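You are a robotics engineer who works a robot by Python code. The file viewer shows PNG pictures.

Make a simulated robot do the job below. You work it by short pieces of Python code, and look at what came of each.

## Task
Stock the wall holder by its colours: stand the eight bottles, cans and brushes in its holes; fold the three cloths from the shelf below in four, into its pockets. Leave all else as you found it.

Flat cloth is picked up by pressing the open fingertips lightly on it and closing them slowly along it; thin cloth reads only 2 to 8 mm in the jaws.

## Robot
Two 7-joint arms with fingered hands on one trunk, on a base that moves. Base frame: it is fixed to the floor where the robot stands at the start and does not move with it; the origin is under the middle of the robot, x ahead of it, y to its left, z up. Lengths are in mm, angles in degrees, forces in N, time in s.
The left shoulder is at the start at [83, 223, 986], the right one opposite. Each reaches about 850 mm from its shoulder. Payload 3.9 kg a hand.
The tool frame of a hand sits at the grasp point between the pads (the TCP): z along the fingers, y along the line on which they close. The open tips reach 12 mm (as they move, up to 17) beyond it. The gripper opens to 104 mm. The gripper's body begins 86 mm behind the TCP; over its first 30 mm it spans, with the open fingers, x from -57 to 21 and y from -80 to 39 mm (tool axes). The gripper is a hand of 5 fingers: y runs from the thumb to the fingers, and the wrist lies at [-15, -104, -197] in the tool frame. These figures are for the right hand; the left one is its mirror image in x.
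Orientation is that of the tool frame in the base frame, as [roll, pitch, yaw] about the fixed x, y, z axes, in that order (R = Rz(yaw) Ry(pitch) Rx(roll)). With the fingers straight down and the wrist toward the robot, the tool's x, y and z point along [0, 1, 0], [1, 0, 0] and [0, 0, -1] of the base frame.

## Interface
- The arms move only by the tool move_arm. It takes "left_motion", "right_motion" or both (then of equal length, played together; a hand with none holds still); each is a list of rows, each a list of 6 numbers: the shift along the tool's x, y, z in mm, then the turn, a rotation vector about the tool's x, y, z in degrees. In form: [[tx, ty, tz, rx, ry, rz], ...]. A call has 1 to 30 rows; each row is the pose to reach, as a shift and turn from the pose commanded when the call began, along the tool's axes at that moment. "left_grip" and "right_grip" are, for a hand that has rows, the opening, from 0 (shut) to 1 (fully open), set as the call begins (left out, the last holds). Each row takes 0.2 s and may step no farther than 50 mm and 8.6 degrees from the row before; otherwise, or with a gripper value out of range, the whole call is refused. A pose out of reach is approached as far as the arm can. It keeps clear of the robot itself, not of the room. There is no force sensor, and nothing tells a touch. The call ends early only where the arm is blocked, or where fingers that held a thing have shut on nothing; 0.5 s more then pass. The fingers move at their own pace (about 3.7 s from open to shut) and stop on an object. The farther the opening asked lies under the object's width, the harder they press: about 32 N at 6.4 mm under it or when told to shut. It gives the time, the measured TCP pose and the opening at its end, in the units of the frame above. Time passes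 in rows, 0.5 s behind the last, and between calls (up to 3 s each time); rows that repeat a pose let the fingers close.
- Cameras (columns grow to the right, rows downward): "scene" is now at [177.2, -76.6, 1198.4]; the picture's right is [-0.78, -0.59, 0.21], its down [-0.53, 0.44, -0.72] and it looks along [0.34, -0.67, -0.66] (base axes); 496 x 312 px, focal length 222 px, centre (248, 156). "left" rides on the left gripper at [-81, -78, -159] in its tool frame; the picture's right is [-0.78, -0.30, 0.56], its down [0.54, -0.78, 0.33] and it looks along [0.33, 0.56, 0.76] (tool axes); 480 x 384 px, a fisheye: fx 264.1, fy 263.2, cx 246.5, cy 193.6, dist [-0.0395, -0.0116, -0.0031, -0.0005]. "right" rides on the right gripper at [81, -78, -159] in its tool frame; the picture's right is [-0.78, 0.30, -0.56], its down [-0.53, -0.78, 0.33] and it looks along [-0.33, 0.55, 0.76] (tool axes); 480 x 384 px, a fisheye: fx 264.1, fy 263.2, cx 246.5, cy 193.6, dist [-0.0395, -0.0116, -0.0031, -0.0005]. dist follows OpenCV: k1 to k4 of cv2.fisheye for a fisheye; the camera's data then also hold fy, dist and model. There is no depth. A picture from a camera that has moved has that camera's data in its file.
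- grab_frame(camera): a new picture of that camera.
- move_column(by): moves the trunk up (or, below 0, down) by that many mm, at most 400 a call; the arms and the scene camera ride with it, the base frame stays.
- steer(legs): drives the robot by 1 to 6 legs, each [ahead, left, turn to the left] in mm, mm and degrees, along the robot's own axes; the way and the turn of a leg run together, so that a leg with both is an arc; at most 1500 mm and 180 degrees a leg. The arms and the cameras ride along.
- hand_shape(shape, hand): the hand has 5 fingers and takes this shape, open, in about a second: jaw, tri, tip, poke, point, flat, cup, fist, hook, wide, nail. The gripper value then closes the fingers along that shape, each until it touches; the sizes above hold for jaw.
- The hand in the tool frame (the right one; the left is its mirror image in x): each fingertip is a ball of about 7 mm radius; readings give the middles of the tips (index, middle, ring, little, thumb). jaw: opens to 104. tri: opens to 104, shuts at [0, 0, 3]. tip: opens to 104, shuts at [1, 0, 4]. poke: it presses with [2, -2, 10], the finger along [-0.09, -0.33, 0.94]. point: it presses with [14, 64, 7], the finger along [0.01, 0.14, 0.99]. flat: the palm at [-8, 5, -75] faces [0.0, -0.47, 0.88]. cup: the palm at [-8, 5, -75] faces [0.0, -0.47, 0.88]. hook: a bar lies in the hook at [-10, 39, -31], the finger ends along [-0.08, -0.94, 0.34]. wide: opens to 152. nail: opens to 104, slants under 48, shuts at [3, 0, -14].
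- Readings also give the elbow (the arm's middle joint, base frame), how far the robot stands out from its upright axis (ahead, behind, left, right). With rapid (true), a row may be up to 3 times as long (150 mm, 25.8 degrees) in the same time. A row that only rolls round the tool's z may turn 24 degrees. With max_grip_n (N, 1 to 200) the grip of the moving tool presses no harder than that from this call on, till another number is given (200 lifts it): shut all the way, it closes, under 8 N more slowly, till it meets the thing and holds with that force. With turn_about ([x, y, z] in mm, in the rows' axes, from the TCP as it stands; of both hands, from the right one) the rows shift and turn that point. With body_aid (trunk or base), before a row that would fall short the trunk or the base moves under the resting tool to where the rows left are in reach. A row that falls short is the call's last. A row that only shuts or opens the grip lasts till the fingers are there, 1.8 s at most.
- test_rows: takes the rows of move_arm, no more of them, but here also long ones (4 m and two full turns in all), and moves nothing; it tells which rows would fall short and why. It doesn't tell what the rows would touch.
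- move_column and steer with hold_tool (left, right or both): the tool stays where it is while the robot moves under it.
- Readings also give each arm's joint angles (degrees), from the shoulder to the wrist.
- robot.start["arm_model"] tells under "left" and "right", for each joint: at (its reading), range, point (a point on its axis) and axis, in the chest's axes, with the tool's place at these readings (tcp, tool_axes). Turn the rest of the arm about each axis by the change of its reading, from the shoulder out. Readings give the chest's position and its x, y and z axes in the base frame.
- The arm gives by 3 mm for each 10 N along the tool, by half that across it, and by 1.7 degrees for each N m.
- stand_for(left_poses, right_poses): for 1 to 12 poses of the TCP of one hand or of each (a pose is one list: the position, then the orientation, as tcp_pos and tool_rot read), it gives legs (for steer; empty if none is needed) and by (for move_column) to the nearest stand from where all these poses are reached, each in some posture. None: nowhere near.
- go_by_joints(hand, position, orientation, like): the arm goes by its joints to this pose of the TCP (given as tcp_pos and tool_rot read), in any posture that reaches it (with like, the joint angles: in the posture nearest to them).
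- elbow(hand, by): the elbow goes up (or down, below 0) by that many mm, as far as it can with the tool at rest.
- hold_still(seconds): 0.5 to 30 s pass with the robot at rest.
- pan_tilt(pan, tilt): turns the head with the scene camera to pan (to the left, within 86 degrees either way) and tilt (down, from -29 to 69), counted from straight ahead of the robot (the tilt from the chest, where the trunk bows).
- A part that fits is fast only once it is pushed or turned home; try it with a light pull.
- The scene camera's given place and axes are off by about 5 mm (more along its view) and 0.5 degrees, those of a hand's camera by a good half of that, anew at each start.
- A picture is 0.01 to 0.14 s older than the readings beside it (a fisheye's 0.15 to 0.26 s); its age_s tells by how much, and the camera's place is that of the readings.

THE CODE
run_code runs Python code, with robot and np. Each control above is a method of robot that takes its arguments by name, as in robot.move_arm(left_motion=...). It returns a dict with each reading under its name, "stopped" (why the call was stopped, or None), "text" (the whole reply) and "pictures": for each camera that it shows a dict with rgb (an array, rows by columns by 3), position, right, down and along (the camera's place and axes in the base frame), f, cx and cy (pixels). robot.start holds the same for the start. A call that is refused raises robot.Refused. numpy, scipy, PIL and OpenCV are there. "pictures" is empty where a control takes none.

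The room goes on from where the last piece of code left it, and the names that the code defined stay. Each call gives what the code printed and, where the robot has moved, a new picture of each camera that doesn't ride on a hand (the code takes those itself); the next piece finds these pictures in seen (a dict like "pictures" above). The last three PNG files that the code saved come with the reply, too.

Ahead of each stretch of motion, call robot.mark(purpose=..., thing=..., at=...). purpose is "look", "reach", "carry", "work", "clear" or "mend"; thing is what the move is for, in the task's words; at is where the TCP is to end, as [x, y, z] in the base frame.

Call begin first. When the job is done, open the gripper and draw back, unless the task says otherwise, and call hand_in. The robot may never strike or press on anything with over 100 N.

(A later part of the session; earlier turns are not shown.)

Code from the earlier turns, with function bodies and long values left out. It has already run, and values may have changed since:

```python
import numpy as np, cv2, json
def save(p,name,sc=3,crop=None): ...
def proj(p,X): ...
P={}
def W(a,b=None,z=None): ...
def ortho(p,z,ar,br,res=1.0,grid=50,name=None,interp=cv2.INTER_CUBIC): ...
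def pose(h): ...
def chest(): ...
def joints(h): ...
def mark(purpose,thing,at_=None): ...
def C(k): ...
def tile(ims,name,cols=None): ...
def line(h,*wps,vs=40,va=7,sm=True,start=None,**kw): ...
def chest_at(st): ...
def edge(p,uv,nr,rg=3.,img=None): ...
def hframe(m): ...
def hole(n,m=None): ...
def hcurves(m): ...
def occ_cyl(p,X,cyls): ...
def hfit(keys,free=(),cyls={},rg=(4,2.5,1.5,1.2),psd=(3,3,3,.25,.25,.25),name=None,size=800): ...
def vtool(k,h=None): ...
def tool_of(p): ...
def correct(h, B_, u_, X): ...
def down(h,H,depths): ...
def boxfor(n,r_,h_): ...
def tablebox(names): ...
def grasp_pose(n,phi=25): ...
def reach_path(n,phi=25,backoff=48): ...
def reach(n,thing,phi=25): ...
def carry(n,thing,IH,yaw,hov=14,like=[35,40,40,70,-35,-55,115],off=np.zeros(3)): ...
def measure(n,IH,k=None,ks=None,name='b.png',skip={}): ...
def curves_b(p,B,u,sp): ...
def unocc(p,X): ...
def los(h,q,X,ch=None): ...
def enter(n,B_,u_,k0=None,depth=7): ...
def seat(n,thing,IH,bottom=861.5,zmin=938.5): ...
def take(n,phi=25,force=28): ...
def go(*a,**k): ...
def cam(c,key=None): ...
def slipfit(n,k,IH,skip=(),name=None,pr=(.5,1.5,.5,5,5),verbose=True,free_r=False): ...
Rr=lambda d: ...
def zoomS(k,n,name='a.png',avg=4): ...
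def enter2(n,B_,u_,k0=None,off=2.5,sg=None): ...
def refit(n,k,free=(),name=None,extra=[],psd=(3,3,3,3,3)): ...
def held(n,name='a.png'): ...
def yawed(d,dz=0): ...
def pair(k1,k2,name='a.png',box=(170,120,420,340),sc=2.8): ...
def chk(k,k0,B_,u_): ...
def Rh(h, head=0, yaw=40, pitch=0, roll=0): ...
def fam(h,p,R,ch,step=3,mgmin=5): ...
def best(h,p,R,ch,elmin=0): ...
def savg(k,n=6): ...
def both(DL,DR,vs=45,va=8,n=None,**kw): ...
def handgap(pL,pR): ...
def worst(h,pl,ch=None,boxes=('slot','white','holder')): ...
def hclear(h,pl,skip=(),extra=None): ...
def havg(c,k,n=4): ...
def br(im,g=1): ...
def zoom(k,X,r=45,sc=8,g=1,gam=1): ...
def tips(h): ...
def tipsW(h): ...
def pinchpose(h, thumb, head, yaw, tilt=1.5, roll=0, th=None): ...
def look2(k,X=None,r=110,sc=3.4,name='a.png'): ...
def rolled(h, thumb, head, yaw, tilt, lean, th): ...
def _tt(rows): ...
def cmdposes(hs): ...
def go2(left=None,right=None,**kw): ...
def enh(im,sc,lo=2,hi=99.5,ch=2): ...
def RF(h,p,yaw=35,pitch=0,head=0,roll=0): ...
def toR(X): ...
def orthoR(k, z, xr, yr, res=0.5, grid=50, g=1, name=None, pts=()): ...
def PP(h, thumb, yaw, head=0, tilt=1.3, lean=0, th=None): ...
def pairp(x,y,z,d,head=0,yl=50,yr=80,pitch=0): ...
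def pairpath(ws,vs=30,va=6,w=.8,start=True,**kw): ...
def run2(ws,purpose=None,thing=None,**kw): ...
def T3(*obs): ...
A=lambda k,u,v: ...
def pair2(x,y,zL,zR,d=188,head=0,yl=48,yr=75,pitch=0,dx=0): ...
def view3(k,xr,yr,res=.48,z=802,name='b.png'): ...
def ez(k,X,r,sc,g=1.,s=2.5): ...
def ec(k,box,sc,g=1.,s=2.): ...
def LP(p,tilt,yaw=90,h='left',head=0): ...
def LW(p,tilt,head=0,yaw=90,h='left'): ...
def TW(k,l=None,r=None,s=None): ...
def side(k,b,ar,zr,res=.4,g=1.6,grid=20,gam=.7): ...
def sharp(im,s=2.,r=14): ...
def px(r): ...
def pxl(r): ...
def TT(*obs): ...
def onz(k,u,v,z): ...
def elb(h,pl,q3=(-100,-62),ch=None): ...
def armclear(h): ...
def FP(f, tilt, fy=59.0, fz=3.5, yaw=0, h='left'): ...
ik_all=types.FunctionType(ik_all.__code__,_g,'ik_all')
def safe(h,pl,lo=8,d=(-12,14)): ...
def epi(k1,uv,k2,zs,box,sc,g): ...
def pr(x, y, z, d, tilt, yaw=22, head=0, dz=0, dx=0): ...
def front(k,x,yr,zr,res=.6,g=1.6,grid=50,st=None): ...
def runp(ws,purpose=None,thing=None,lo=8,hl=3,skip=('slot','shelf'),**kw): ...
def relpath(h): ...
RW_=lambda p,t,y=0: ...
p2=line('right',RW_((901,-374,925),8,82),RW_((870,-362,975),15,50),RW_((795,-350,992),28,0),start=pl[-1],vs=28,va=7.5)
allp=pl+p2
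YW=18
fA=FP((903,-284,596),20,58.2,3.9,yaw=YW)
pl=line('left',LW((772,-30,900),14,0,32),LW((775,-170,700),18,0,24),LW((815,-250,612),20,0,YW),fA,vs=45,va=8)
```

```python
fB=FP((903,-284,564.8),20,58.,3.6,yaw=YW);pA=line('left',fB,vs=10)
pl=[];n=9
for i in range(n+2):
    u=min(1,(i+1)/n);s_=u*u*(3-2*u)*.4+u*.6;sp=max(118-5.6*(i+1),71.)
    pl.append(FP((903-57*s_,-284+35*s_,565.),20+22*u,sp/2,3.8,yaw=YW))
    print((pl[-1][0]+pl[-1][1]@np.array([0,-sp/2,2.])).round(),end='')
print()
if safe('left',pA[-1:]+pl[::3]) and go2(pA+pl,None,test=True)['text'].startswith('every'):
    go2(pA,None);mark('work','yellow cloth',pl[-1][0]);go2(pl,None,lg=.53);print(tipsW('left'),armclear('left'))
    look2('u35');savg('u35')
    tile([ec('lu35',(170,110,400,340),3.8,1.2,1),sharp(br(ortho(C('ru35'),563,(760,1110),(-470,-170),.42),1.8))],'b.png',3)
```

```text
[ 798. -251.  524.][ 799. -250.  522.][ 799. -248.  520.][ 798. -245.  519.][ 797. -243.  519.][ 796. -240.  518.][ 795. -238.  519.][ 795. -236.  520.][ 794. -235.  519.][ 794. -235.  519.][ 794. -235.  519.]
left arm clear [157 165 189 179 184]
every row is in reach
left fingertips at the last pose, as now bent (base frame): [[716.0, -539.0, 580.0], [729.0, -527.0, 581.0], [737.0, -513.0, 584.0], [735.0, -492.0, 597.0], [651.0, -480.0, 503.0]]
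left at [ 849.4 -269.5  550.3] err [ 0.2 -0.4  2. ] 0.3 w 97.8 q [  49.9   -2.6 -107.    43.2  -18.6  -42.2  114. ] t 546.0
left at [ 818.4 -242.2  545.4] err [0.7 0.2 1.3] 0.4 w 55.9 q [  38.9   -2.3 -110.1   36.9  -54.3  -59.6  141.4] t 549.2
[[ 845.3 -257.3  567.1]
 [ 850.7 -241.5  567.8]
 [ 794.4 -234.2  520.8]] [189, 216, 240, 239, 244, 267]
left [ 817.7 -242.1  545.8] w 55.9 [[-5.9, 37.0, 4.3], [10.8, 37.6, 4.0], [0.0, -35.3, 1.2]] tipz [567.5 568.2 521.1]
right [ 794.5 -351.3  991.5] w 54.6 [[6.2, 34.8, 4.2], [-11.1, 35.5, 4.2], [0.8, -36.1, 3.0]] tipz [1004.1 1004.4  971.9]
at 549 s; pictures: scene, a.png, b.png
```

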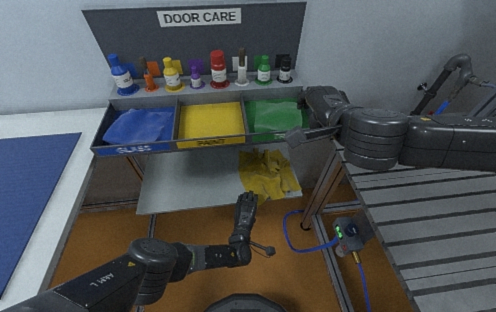

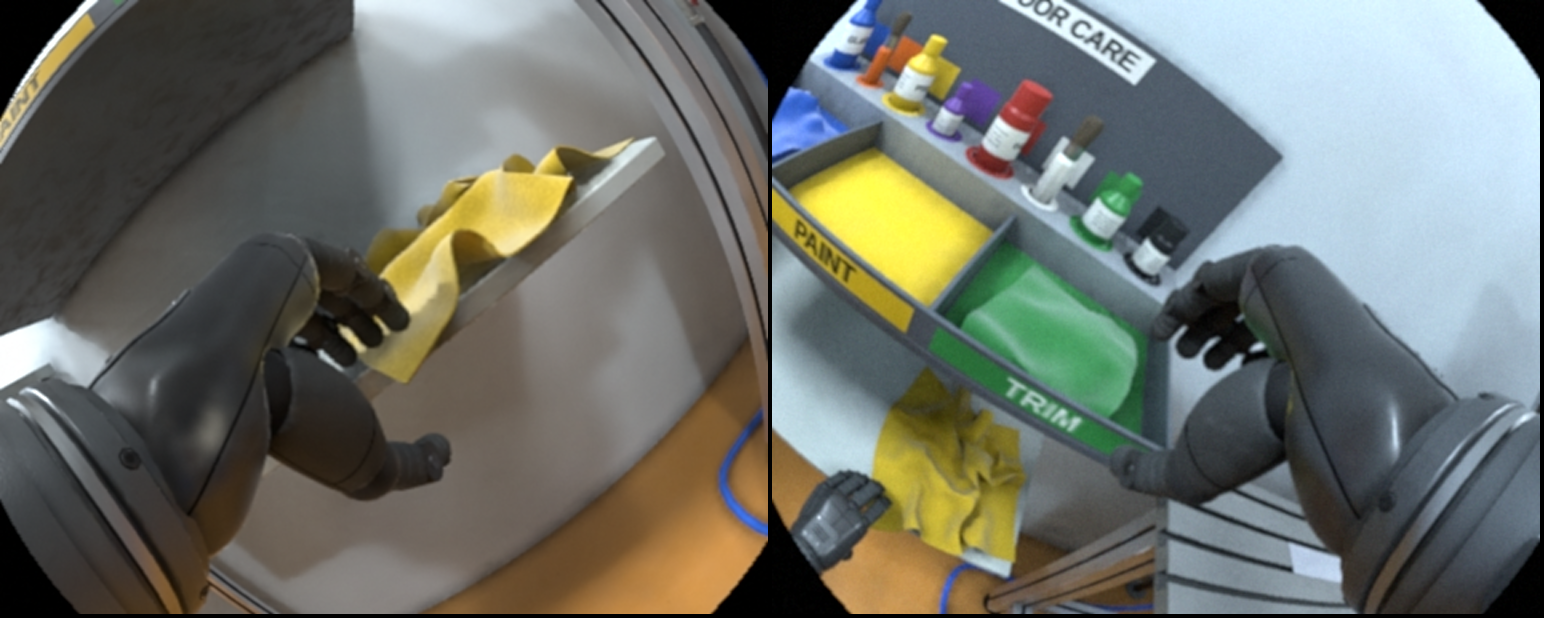

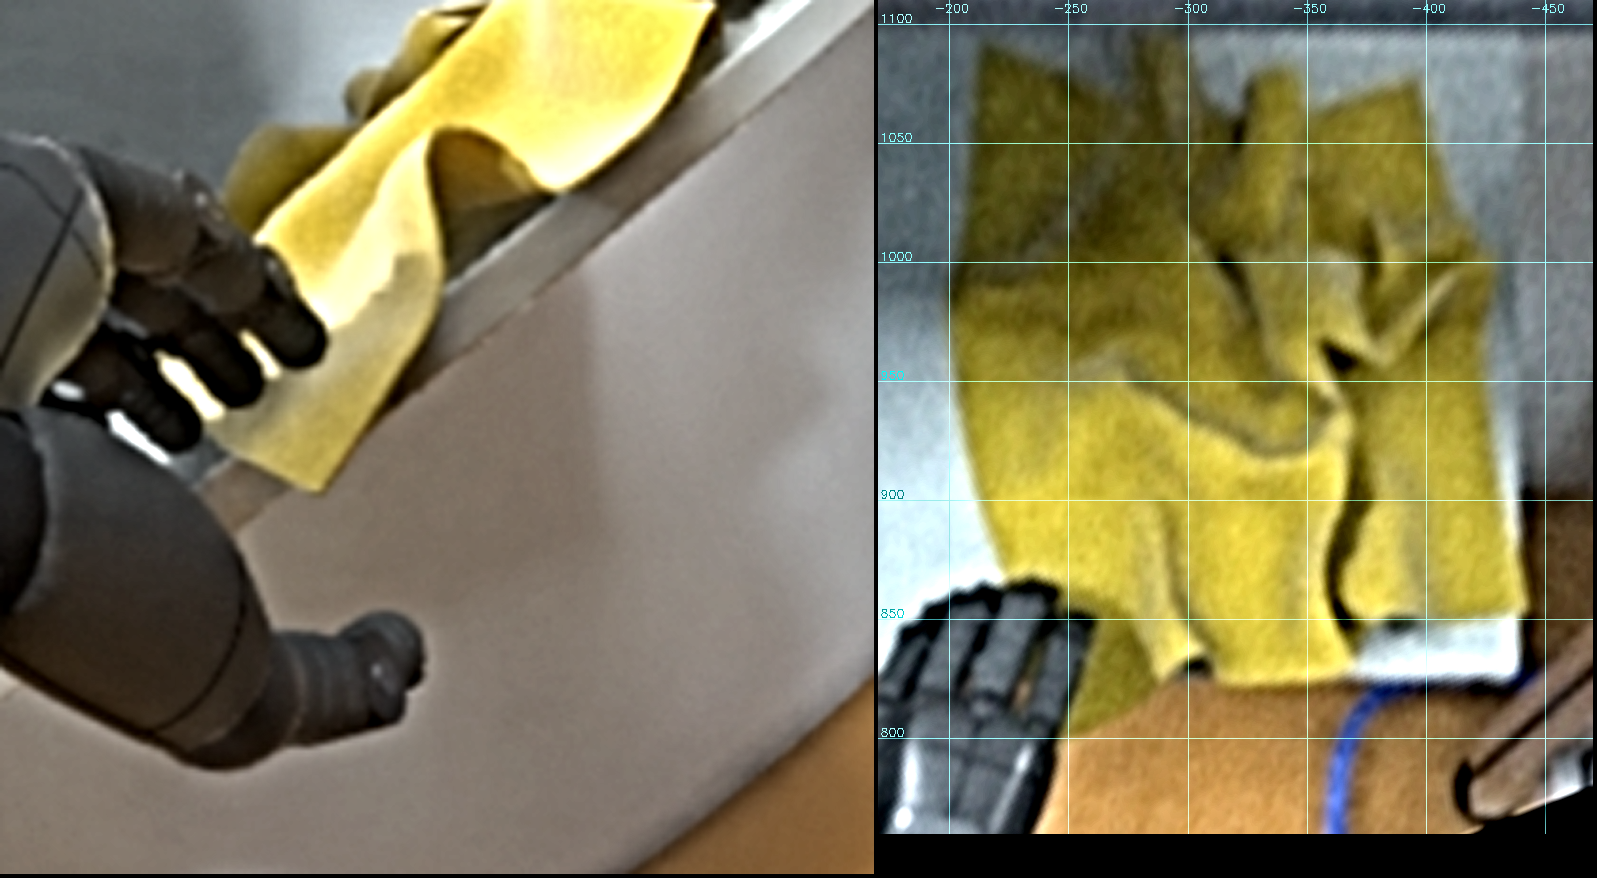

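```python
print([onz('lu35',*pxl((403,382)),z) for z in(548,553,558)])
pl=[FP((842,-249,565.2),42,35.5,3.8,yaw=YW),FP((838.5,-248,565.2),42,35.5,3.8,yaw=YW),FP((838.5,-248,566),42,35.5,3.8,yaw=YW)]
pl+=line('left',FP((840,-251,576),43,35.5,3.8,yaw=YW),LW((828,-258,557),44,0,YW),start=pl[-1],vs=8,va=3)
p1=np.array([820,-255,570.]);pp,RR=pl[-1];pC=[(pp+(p1-pp)*min(1,(i+1)/8),RR) for i in range(11)]
if go2(pl+pC,None,test=True)['text'].startswith('every'):
    go2(pl,None);print(tipsW('left'));havg('left','lu36',3);havg('right','ru36',4)
    tile([ec('lu36',(170,110,400,340),3.8,1.2,1),sharp(br(ortho(C('ru36'),563,(760,1110),(-470,-170),.42),1.8))],'b.png',3)
```

```text
[array([ 814.5, -241.5,  548. ]), array([ 800.3, -243.4,  553. ]), array([ 786.1, -245.2,  558. ])]
every row is in reach
left fingertips at the last pose, as now bent (base frame): [[703.0, -543.0, 593.0], [713.0, -530.0, 593.0], [720.0, -514.0, 594.0], [723.0, -497.0, 605.0], [664.0, -506.0, 544.0]]
left at [ 828.  -258.2  557.3] err [ 0.  -0.2  0.3] 0.4 w 54.6 q [ 35.7  -4.1 -96.9  33.6 -66.8 -55.6 139.5] t 551.6
[[ 851.9 -272.6  578. ]
 [ 856.9 -256.9  578.6]
 [ 805.5 -250.5  530.7]]
at 552 s; pictures: scene, b.png
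```

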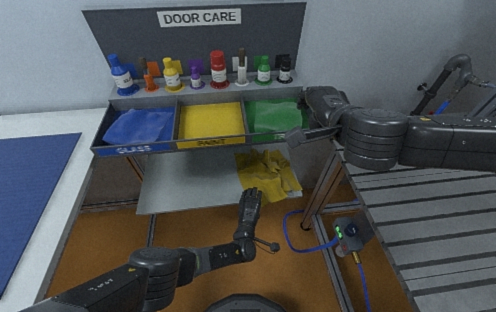

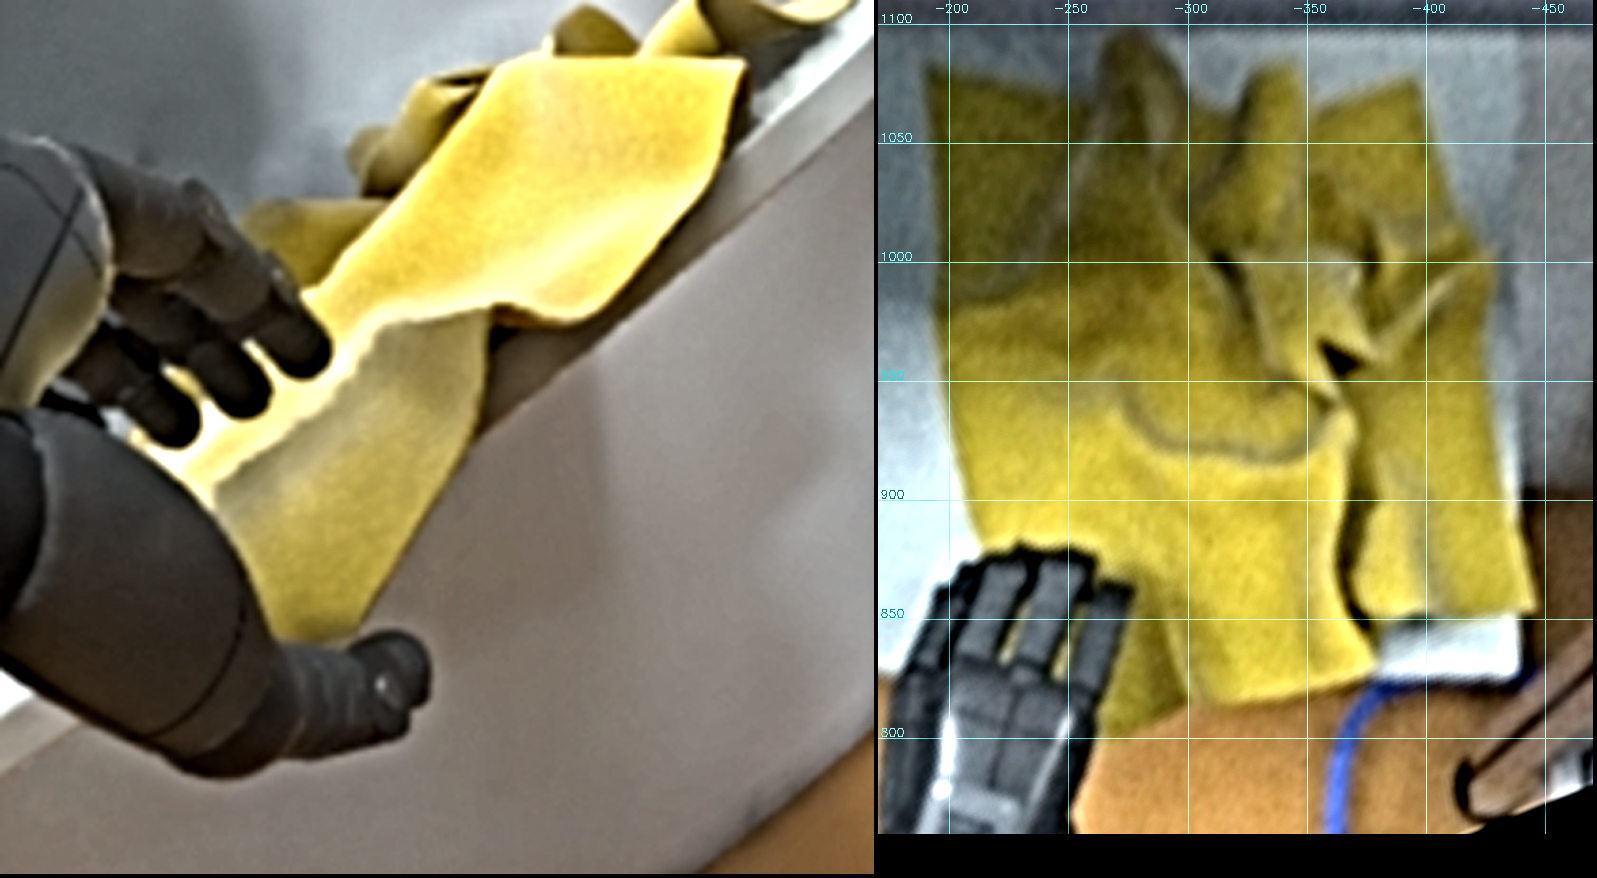

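```python
p1=np.array([819,-253,570.]);pp,RR=pose('left');pC=[(pp+(p1-pp)*min(1,(i+1)/8),RR) for i in range(11)]
mark('reach','yellow cloth',p1);go2(pC,None,lg=0,max_grip_n=15);print(tips('left'),tipsW('left'))
havg('left','lu37',3);havg('right','ru37',4)
tile([ec('lu37',(170,110,400,340),3.8,1.2,1),sharp(br(ortho(C('ru37'),563,(760,1110),(-470,-170),.42),1.8))],'b.png',3)
```

```text
left at [ 819.1 -253.2  570.2] err [ 0.1 -0.2  0.2] 0.1 w 0.0 q [ 35.6   0.9 -95.5  44.4 -64.7 -57.7 133. ] t 554.3
[[ -4.9   0.2   2.9]
 [ 10.5   1.3   3.8]
 [  0.2 -12.3   4.3]] [[ 819.6 -258.5  568.2]
 [ 825.8 -244.4  568.4]
 [ 813.6 -251.1  558.6]]
at 556 s; pictures: scene, b.png
```

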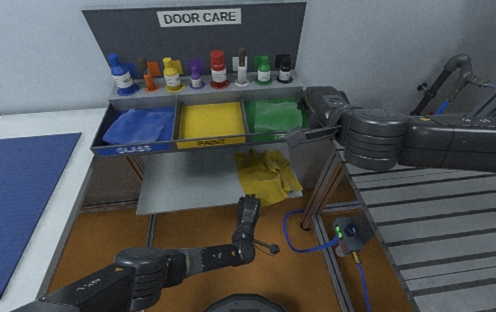

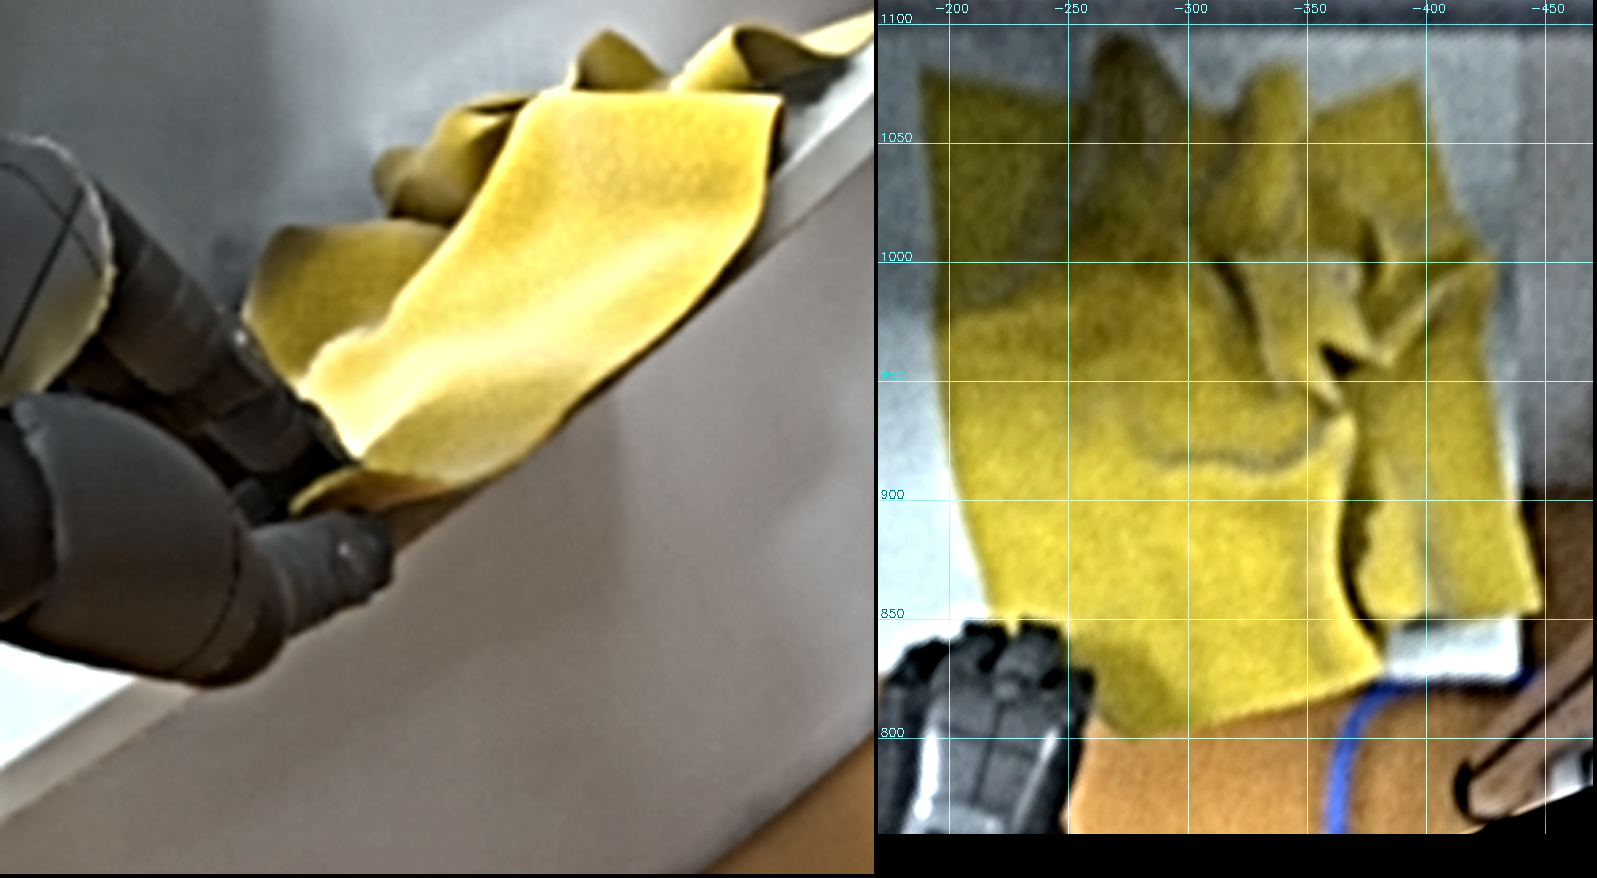

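```python
pl=line('left',LW((824,-240,592),42,0,20),LW((850,-195,598),38,0,26),LW((905,-120,596),33,0,34),vs=18,va=5)
if safe('left',pl[::2],d=(-15,15)) and hclear('left',pl,skip=('shelf',)).min()>10 and go2(pl,None,test=True)['text'].startswith('every'):
    mark('work','yellow cloth',pl[-1][0]);go2(pl,None);print(tips('left'))
    look2('u38');savg('u38')
    tile([sharp(br(ortho(C(k),563,(750,1130),(-470,-20),.6),g)) for k,g in(('u38',2),('ru38',1.8))],'b.png',2)
```

```text
left arm clear [155 114  85  71  68  72]
every row is in reach
left fingertips at the last pose, as now bent (base frame): [[808.0, -426.0, 594.0], [820.0, -418.0, 593.0], [832.0, -407.0, 595.0], [841.0, -393.0, 607.0], [804.0, -417.0, 587.0]]
left at [ 904.6 -120.3  595.6] err [-0.4 -0.3 -0.4] 0.2 w 0.0 q [ 49.3  26.  -97.3  58.8 -73.7 -27.9 147.1] t 559.7
[[ -3.2   1.1   3.5]
 [ 10.2  -1.3   4.1]
 [ -2.2 -11.    2.8]]
left [ 904.2 -120.6  595.8] w 0.0 [[-3.2, 1.1, 3.5], [10.2, -1.3, 4.1], [-2.2, -11.0, 2.8]] tipz [593.4 591.6 587.4]
right [ 794.9 -350.7  991.4] w 54.6 [[6.2, 34.8, 4.2], [-11.1, 35.5, 4.2], [0.8, -36.1, 3.0]] tipz [1004.  1004.3  971.8]
at 560 s; pictures: scene, a.png, b.png
```

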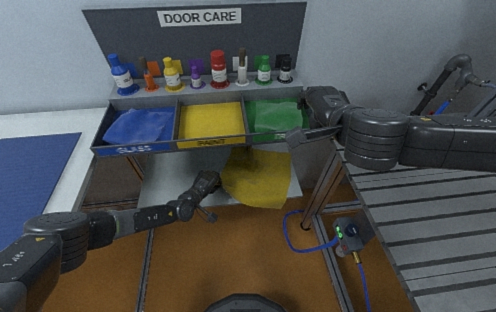

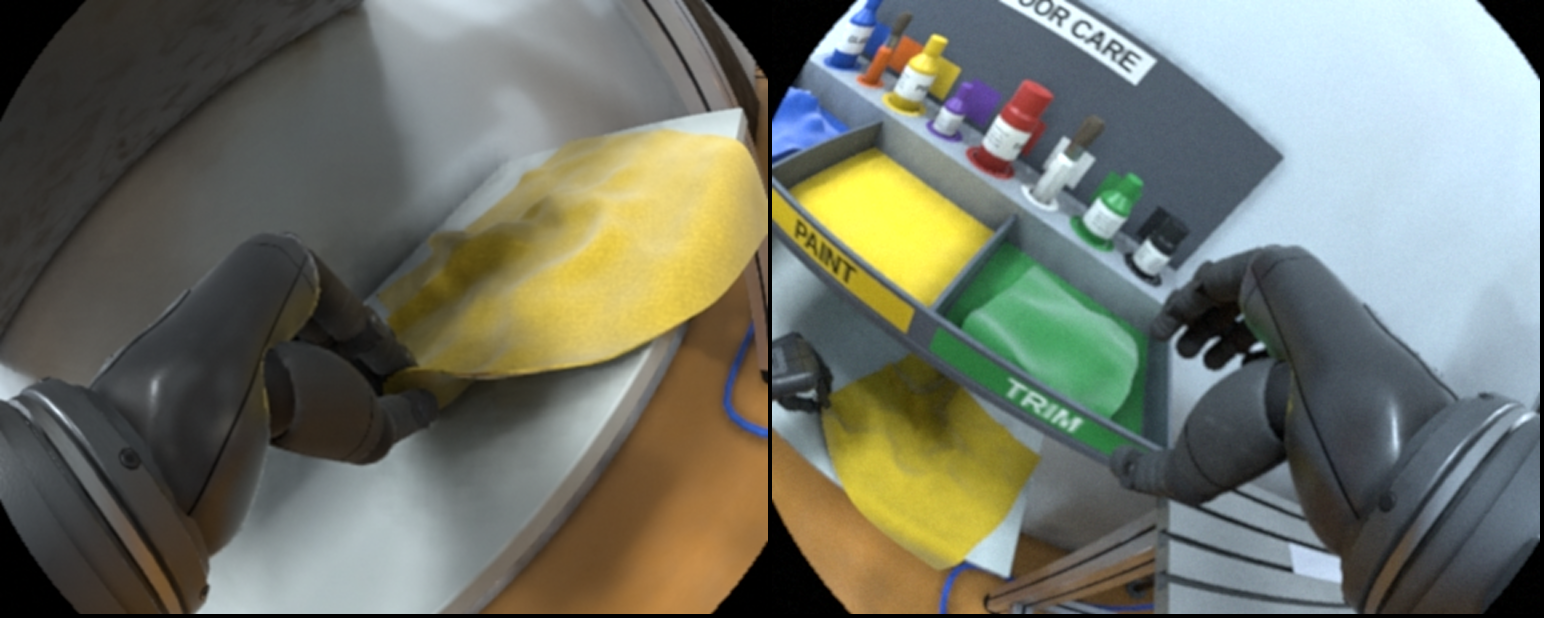

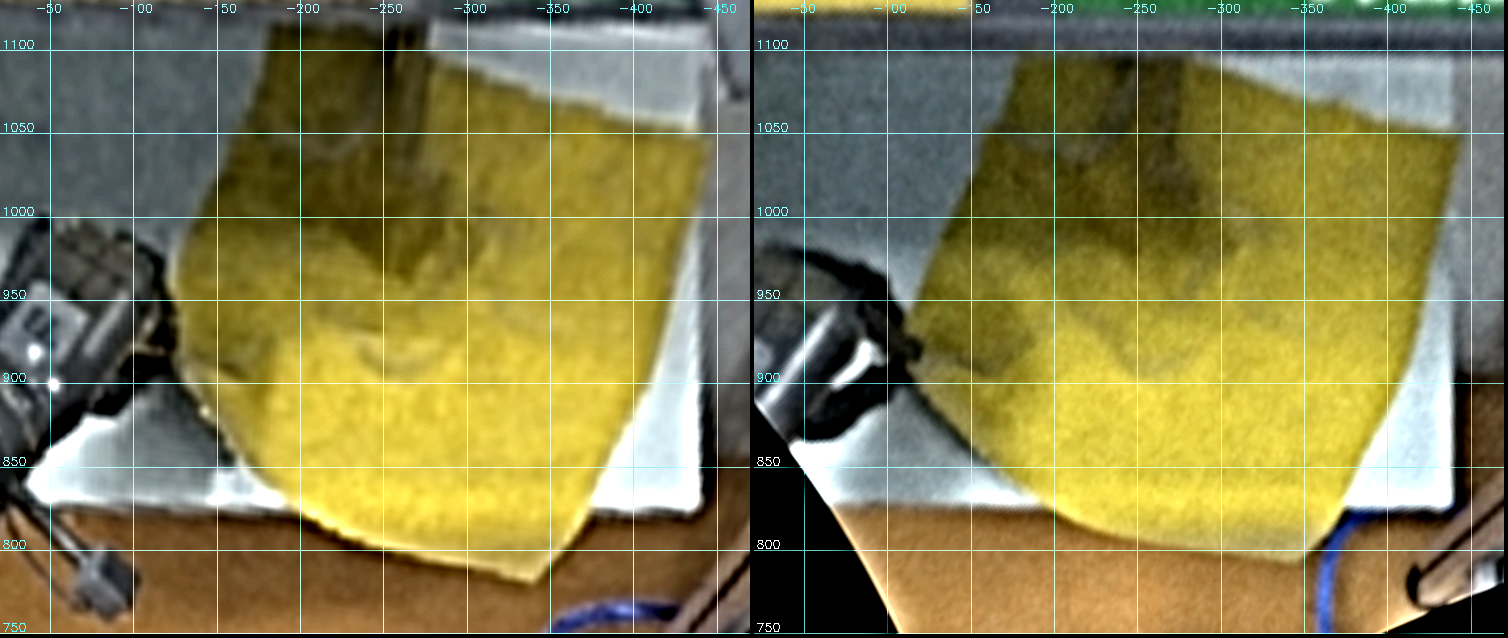

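```python
pl=line('left',LW((975,-45,594),30,0,38),vs=18,va=5)
print(hclear('left',pl,skip=('shelf',)))
if safe('left',pl[::2]+pl[-1:],d=(-15,15)) and hclear('left',pl,skip=('shelf',)).min()>10 and go2(pl,None,test=True)['text'].startswith('every'):
    go2(pl,None);print(tips('left'),armclear('left'))
    look2('u39');savg('u39')
    tile([sharp(br(ortho(C(k),563,(750,1130),(-470,-20),.6),g)) for k,g in(('u39',2),('ru39',1.8))],'b.png',2)
```

```text
[114 107  99  92  85  79  75  73  72]
left arm clear [71 73 85 70 65 65]
left hand would fall short: row 5, 6, 7, 8, 9 (row 5: joint 7 at its end (1 is at the shoulder); short by 10.0 mm and 1.0 degrees; another posture of the arm reaches the last pose; with body_aid the robot looks for a place from which the rows are in reach)
left fingertips at the last pose, as now bent (base frame): [[899.0, -380.0, 591.0], [910.0, -371.0, 590.0], [924.0, -362.0, 593.0], [935.0, -349.0, 605.0], [895.0, -371.0, 586.0]]
at 560 s; pictures: scene
```

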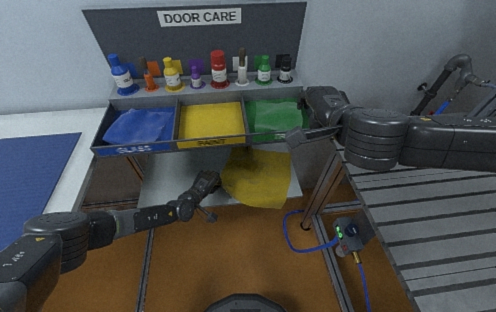

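```python
ok=None
for t,y in[(20,20),(16,28),(24,12),(12,34)]:
    e=LW((972,-45,594),t,0,y);pl=line('left',e,vs=18,va=5);Q,el,mg=ik_all('left',*e,chest());i=np.argmin(np.abs(Q-joints('left')).sum(1))
    r=go2(pl,None,test=True);print(t,y,Q[i].round(),hclear('left',pl,skip=('shelf',)).min(),elb('left',pl,(-112,-82)).min())
    if ok is None and r['text'].startswith('every') and hclear('left',pl,skip=('shelf',)).min()>15 and elb('left',pl,(-112,-82)).min()>15: ok=pl
if ok:
    go2(ok,None);print(tips('left'),armclear('left'))
    look2('u39');savg('u39')
    tile([sharp(br(ortho(C(k),563,(750,1130),(-470,-20),.6),g)) for k,g in(('u39',2),('ru39',1.8))],'b.png',2)
```

```text
every row is in reach
left fingertips at the last pose, as now bent (base frame): [[898.0, -379.0, 591.0], [905.0, -367.0, 590.0], [915.0, -354.0, 593.0], [924.0, -340.0, 606.0], [890.0, -371.0, 588.0]]
20 20 [  58.   25. -102.   50.  -31.  -18.  123.] 46 48
every row is in reach
left fingertips at the last pose, as now bent (base frame): [[897.0, -378.0, 591.0], [906.0, -367.0, 590.0], [918.0, -357.0, 593.0], [929.0, -345.0, 606.0], [890.0, -370.0, 588.0]]
16 28 [  64.   23. -114.   46.  -50.   -9.  148.] 30 32
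every row is in reach
left fingertips at the last pose, as now bent (base frame): [[898.0, -379.0, 591.0], [904.0, -366.0, 590.0], [912.0, -352.0, 593.0], [918.0, -337.0, 606.0], [890.0, -372.0, 587.0]]
24 12 [ 55.  24. -97.  51. -30. -29. 121.] 65 67
every row is in reach
left fingertips at the last pose, as now bent (base frame): [[896.0, -378.0, 590.0], [906.0, -368.0, 590.0], [920.0, -359.0, 593.0], [932.0, -349.0, 606.0], [891.0, -369.0, 589.0]]
12 34 [ 56.  23. -87.  41. -75.   8. 147.] 18 20
left at [971.5 -45.1 594.2] err [-0.5 -0.1  0.2] 0.2 w 0.0 q [  58.7   25.  -103.3   50.2  -31.6  -18.7  124.3] t 562.5
[[ -2.6   2.6   4.3]
 [ 10.2  -1.3   4.1]
 [ -2.2 -11.    2.8]] [120, 114, 114, 91, 66, 48]
left [971.  -45.2 594.5] w 0.0 [[-2.6, 2.6, 4.3], [10.2, -1.3, 4.1], [-2.2, -11.0, 2.8]] tipz [591.4 590.2 588.1]
right [ 794.9 -350.6  991.4] w 54.6 [[6.2, 34.8, 4.2], [-11.1, 35.5, 4.2], [0.8, -36.1, 3.0]] tipz [1004.  1004.3  971.8]
at 562 s; pictures: scene, a.png, b.png
```

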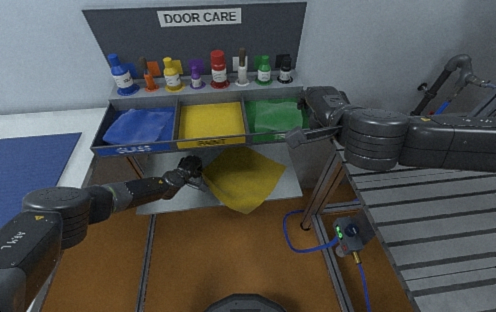

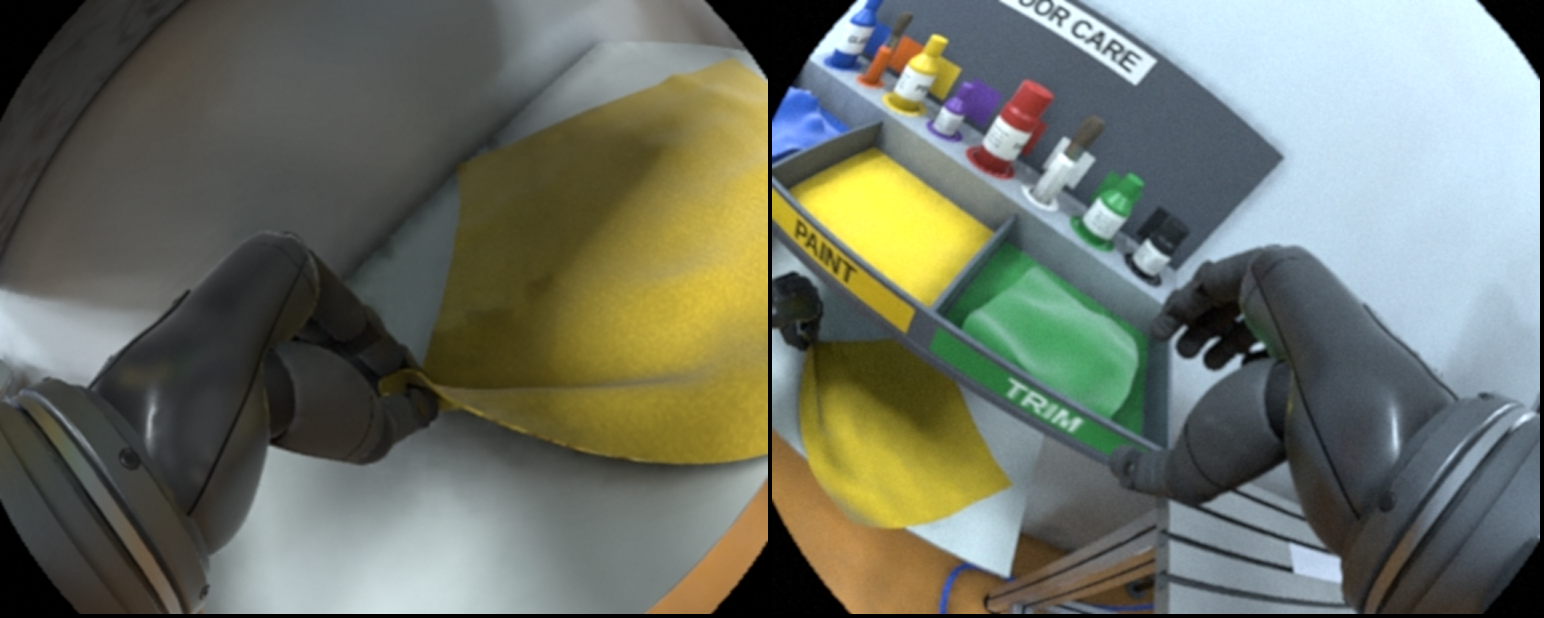

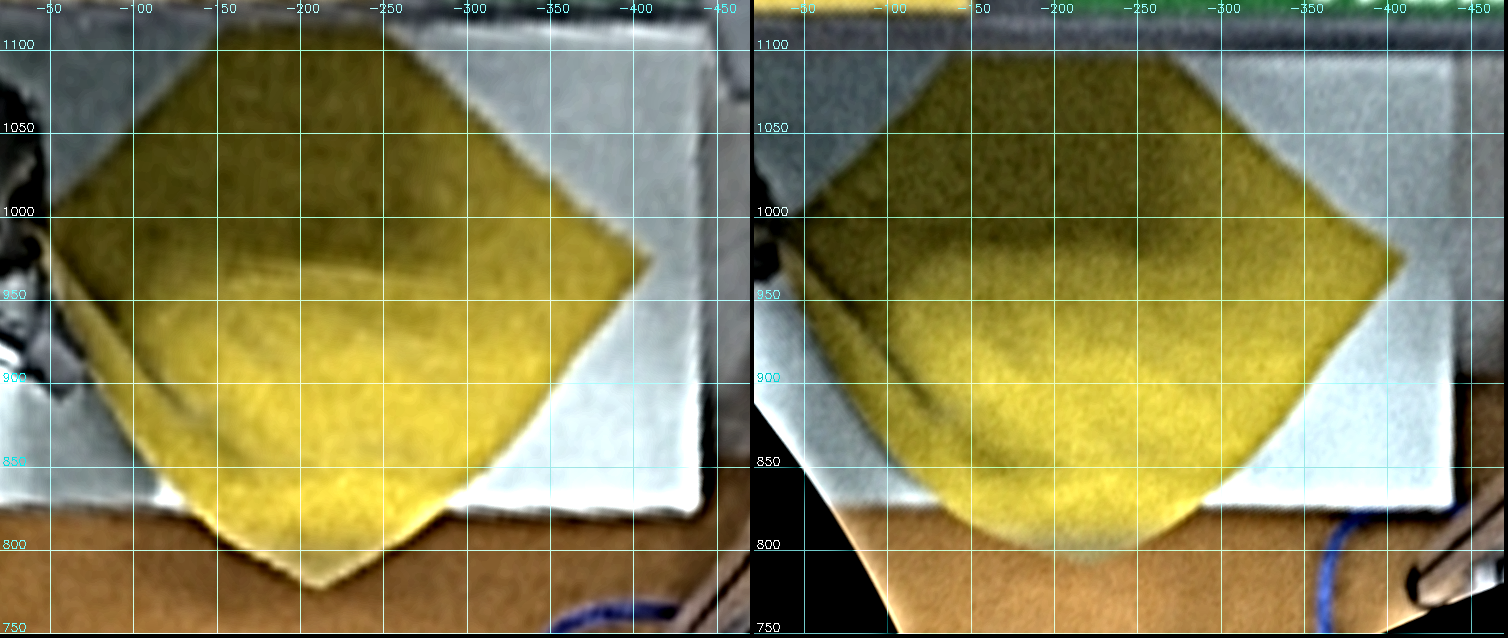

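```python
fA=FP((843,-208,596),26,58.,3.6,yaw=0,h='right')
pl=line('right',RW_((768,-300,870),26,0),RW_((765,-225,660),26,0),fA,vs=42,va=8)
print(len(pl),hclear('right',pl,skip=('shelf',)).min(),handgap([pose('left')]*len(pl),pl).min())
if safe('right',pl,d=(-10,25)) and hclear('right',pl,skip=('shelf',)).min()>10 and handgap([pose('left')]*len(pl),pl).min()>20 and go2(None,pl,test=True)['text'].startswith('every'):
    mark('reach','yellow cloth',fA[0]);go2(None,pl,rg=1);print(armclear('right'),tipsW('right'))
    look2('u40');savg('u40')
```

```text
14 38 91
right arm clear [225 210 162 145 104  90  57  29  20   0   2  10  20  25]
at 562 s; pictures: none, as the robot has not moved
```

```python
print(joints('right'))
for y,t in[(0,26),(-12,18),(-8,12)]:
    fA=FP((843,-208,596),22,58.,3.6,yaw=y,h='right')
    pl=line('right',RW_((778,-255,880),t,y),RW_((782,-205,690),t,y),fA,vs=42,va=8)
    print(y,t,hclear('right',pl,skip=('shelf',)).min(),handgap([pose('left')]*len(pl),pl).min())
    for q in[(-110,-75),(-110,-88),(-135,-108)]: print('  ',q,elb('right',pl,q))
    print('  ',elb('right',[FP((843,-208,565),22,58.,3.6,yaw=y,h='right'),FP((888,-208,565),24,58.,3.6,yaw=y,h='right'),RW_((826,-206,557),44,y),RW_((812,-206,570),44,y),RW_((795,-206,575),40,y)],(-110,-80)))
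```

```text
[ 101.1   52.4 -100.4  132.7   23.9  -71.1   88.5]
0 26 31 73
   (-110, -75) [226 212 167 126  87  74  43  33  11   9  10  15  20  22]
   (-110, -88) [255 241 223 178 161 119  82  69  56  31  26  26  28  29]
   (-135, -108) [277 265 252 240 222 181 159 126 109  93  80  72  69  68]
   [35 63 81 59 38]
-12 18 30 72
   (-110, -75) [227 216 175 136  99  85  53  45  29  30  34  44  52  56]
   (-110, -88) [256 245 230 189 173 131  93  80  53  48  47  46  54  58]
   (-135, -108) [277 266 252 237 220 204 183 163 125 111  85  82  84  85]
   [ 72 106 128  99  74]
-8 12 28 73
   (-110, -75) [228 220 181 171 132  93  79  49  42  27  27  33  40  44]
   (-110, -88) [257 248 237 225 183 165 123 107  74  63  42  43  46  49]
   (-135, -108) [277 266 251 234 214 196 181 172 152 114  98  75  73  74]
   [ 58  89 110  84  61]
at 562 s; pictures: none, as the robot has not moved
```

```python
YR=-5
fA=FP((843,-208,596),22,58.,3.6,yaw=YR,h='right')
pl=line('right',RW_((778,-255,880),14,YR),RW_((782,-205,690),14,YR),fA,vs=42,va=8)
if safe('right',pl,d=(-10,25)) and hclear('right',pl,skip=('shelf',)).min()>10 and handgap([pose('left')]*len(pl),pl).min()>20 and go2(None,pl,test=True)['text'].startswith('every'):
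    mark('reach','yellow cloth',fA[0]);go2(None,pl,rg=1);print(armclear('right'),tipsW('right'))
    look2('u40');savg('u40');save(br(P['u40']['rgb'],1.5),'b.png',6,(150,130,350,260))
```

```text
right arm clear [228 219 179 168 129  90  77  46  38  22  21  26  32  35]
every row is in reach
right fingertips at the last pose, as now bent (base frame): [[706.0, -467.0, 587.0], [699.0, -482.0, 587.0], [690.0, -496.0, 591.0], [681.0, -510.0, 603.0], [643.0, -444.0, 562.0]]
right at [ 788.4 -200.7  577.6] err [ 0.1  0.  -0. ] 0.3 w 97.0 q [  53.8    7.8 -116.5   72.3  -14.3  -68.1  120.7] t 565.7
[82, 93, 115, 144, 178, 217] [[ 844.  -199.5  597.6]
 [ 843.6 -217.4  596.5]
 [ 734.3 -196.1  553.6]]
left [971.  -44.7 594. ] w 0.0 [[-2.6, 2.6, 4.3], [10.2, -1.3, 4.1], [-2.2, -11.0, 2.8]] tipz [590.9 589.7 587.7]
right [ 788.2 -199.9  577.2] w 97.0 [[6.2, 58.8, 2.4], [-11.7, 59.5, 3.8], [-0.3, -59.3, 1.7]] tipz [597.2 596.1 553.3]
at 578 s; pictures: scene, a.png, b.png
```

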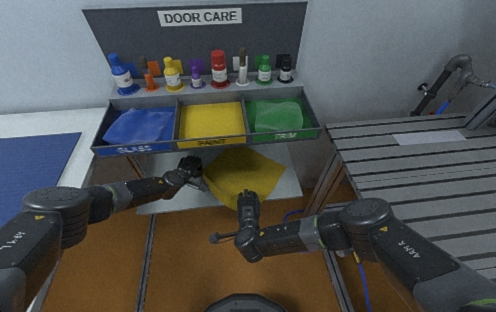

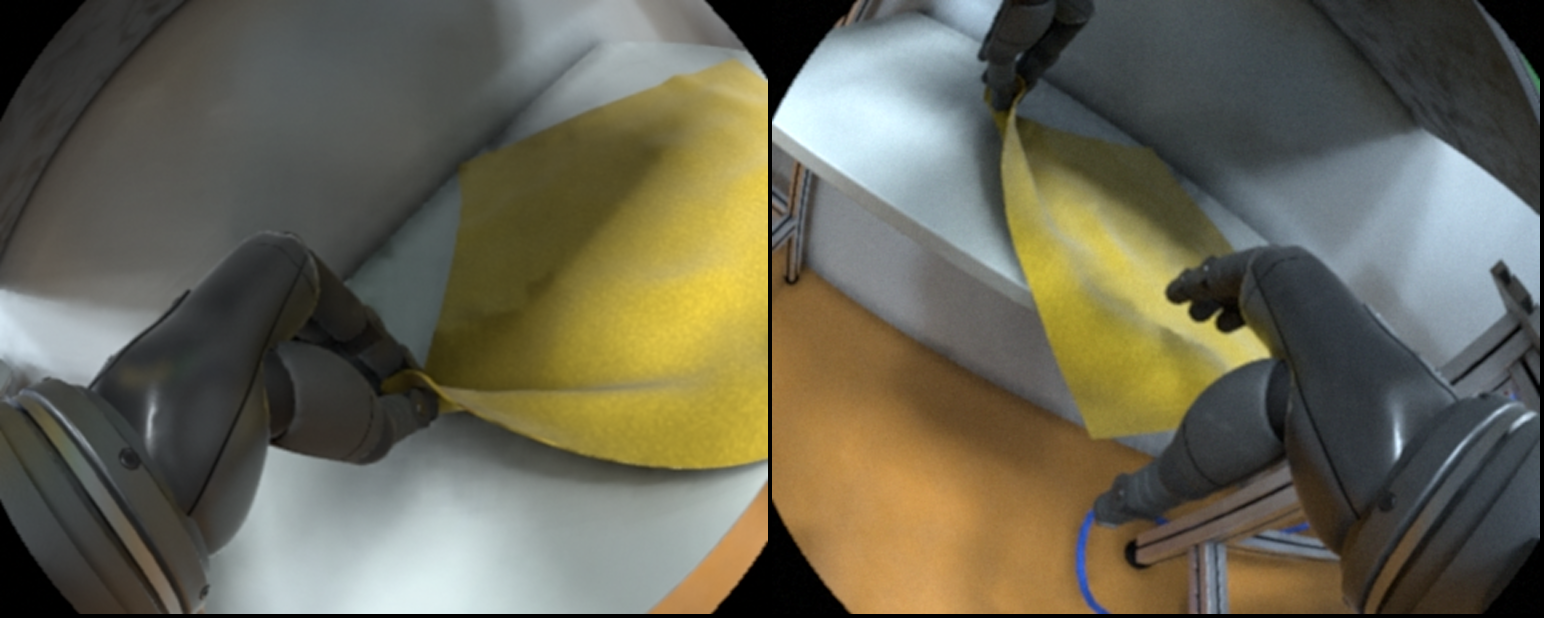

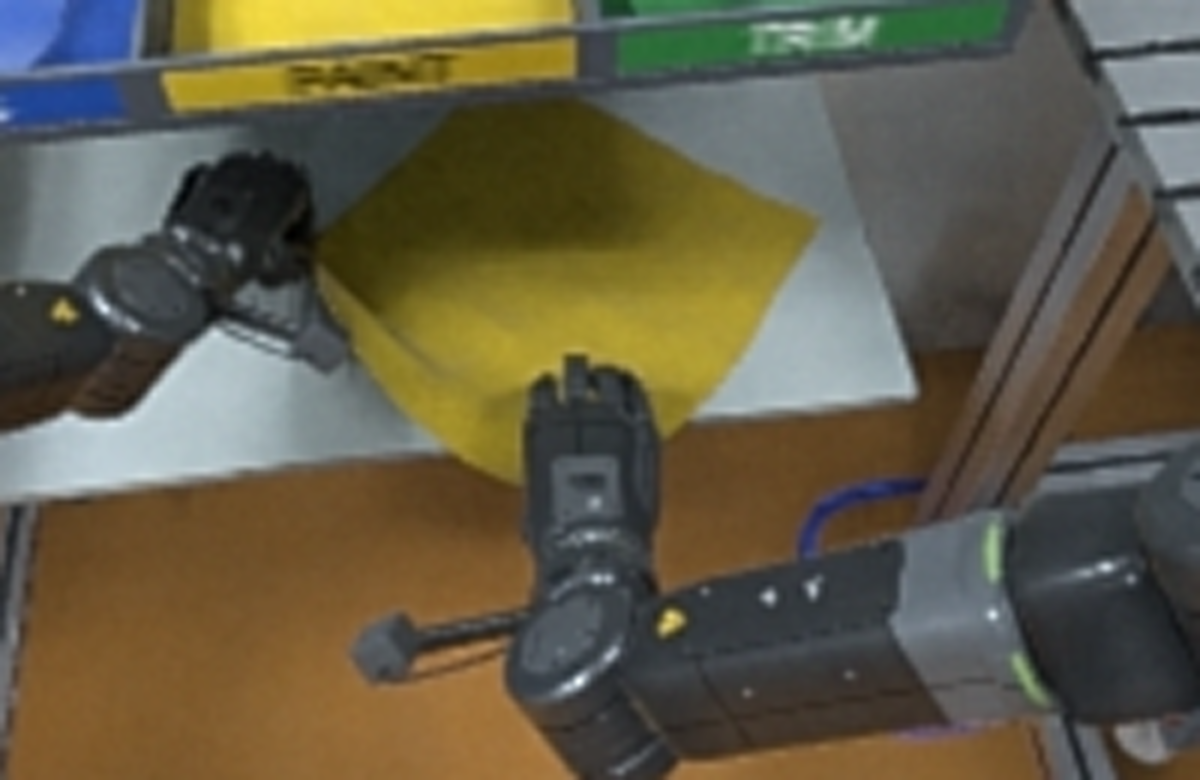

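```python
uv=proj(C('u39'),W(np.array([777,-211,563.])));X,e=TT(('ru40',*px((1091,438))),('u39',*uv));print(X,e)
by=float(X[1])-1
fB=FP((843,by,564.8),23,59.,3.1,yaw=YR,h='right');fC=FP((886,by-1,564.8),27,59.,3.1,yaw=YR,h='right')
pl=line('right',fB,vs=10)+line('right',fC,start=fB,vs=9)
if abs(by+208)<12 and safe('right',pl[::4]) and handgap([pose('left')]*len(pl),pl).min()>20 and go2(None,pl,test=True)['text'].startswith('every'):
    mark('work','yellow cloth',fC[0]);go2(None,pl);print(armclear('right'),tipsW('right'))
    look2('u41');savg('u41');save(br(P['u41']['rgb'],1.5),'b.png',6,(150,130,350,260))
```

```text
[ 813.1 -215.4  485.5] [0.4, 0.4]
right arm clear [56 57 65 86]
every row is in reach
right fingertips at the last pose, as now bent (base frame): [[761.0, -500.0, 566.0], [755.0, -516.0, 565.0], [747.0, -530.0, 569.0], [730.0, -539.0, 584.0], [662.0, -460.0, 512.0]]
right at [ 833.5 -210.2  543.9] err [ 1.  -0.   3.1] 0.6 w 100.9 q [  49.1    0.7 -117.    49.8  -22.4  -58.3  129. ] t 586.7
[99, 113, 135, 162, 191, 216] [[ 883.4 -208.1  566.7]
 [ 885.3 -225.9  567.7]
 [ 781.2 -205.7  514.9]]
left [971.  -44.6 594.3] w 0.0 [[-2.6, 2.6, 4.3], [10.2, -1.3, 4.1], [-2.2, -11.0, 2.8]] tipz [591.1 590.  587.9]
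right [ 833.3 -209.8  543.3] w 100.9 [[6.5, 54.5, 2.7], [-11.1, 58.0, 3.5], [-0.1, -59.9, 1.4]] tipz [566.2 567.1 514.3]
at 587 s; pictures: scene, a.png, b.png
```

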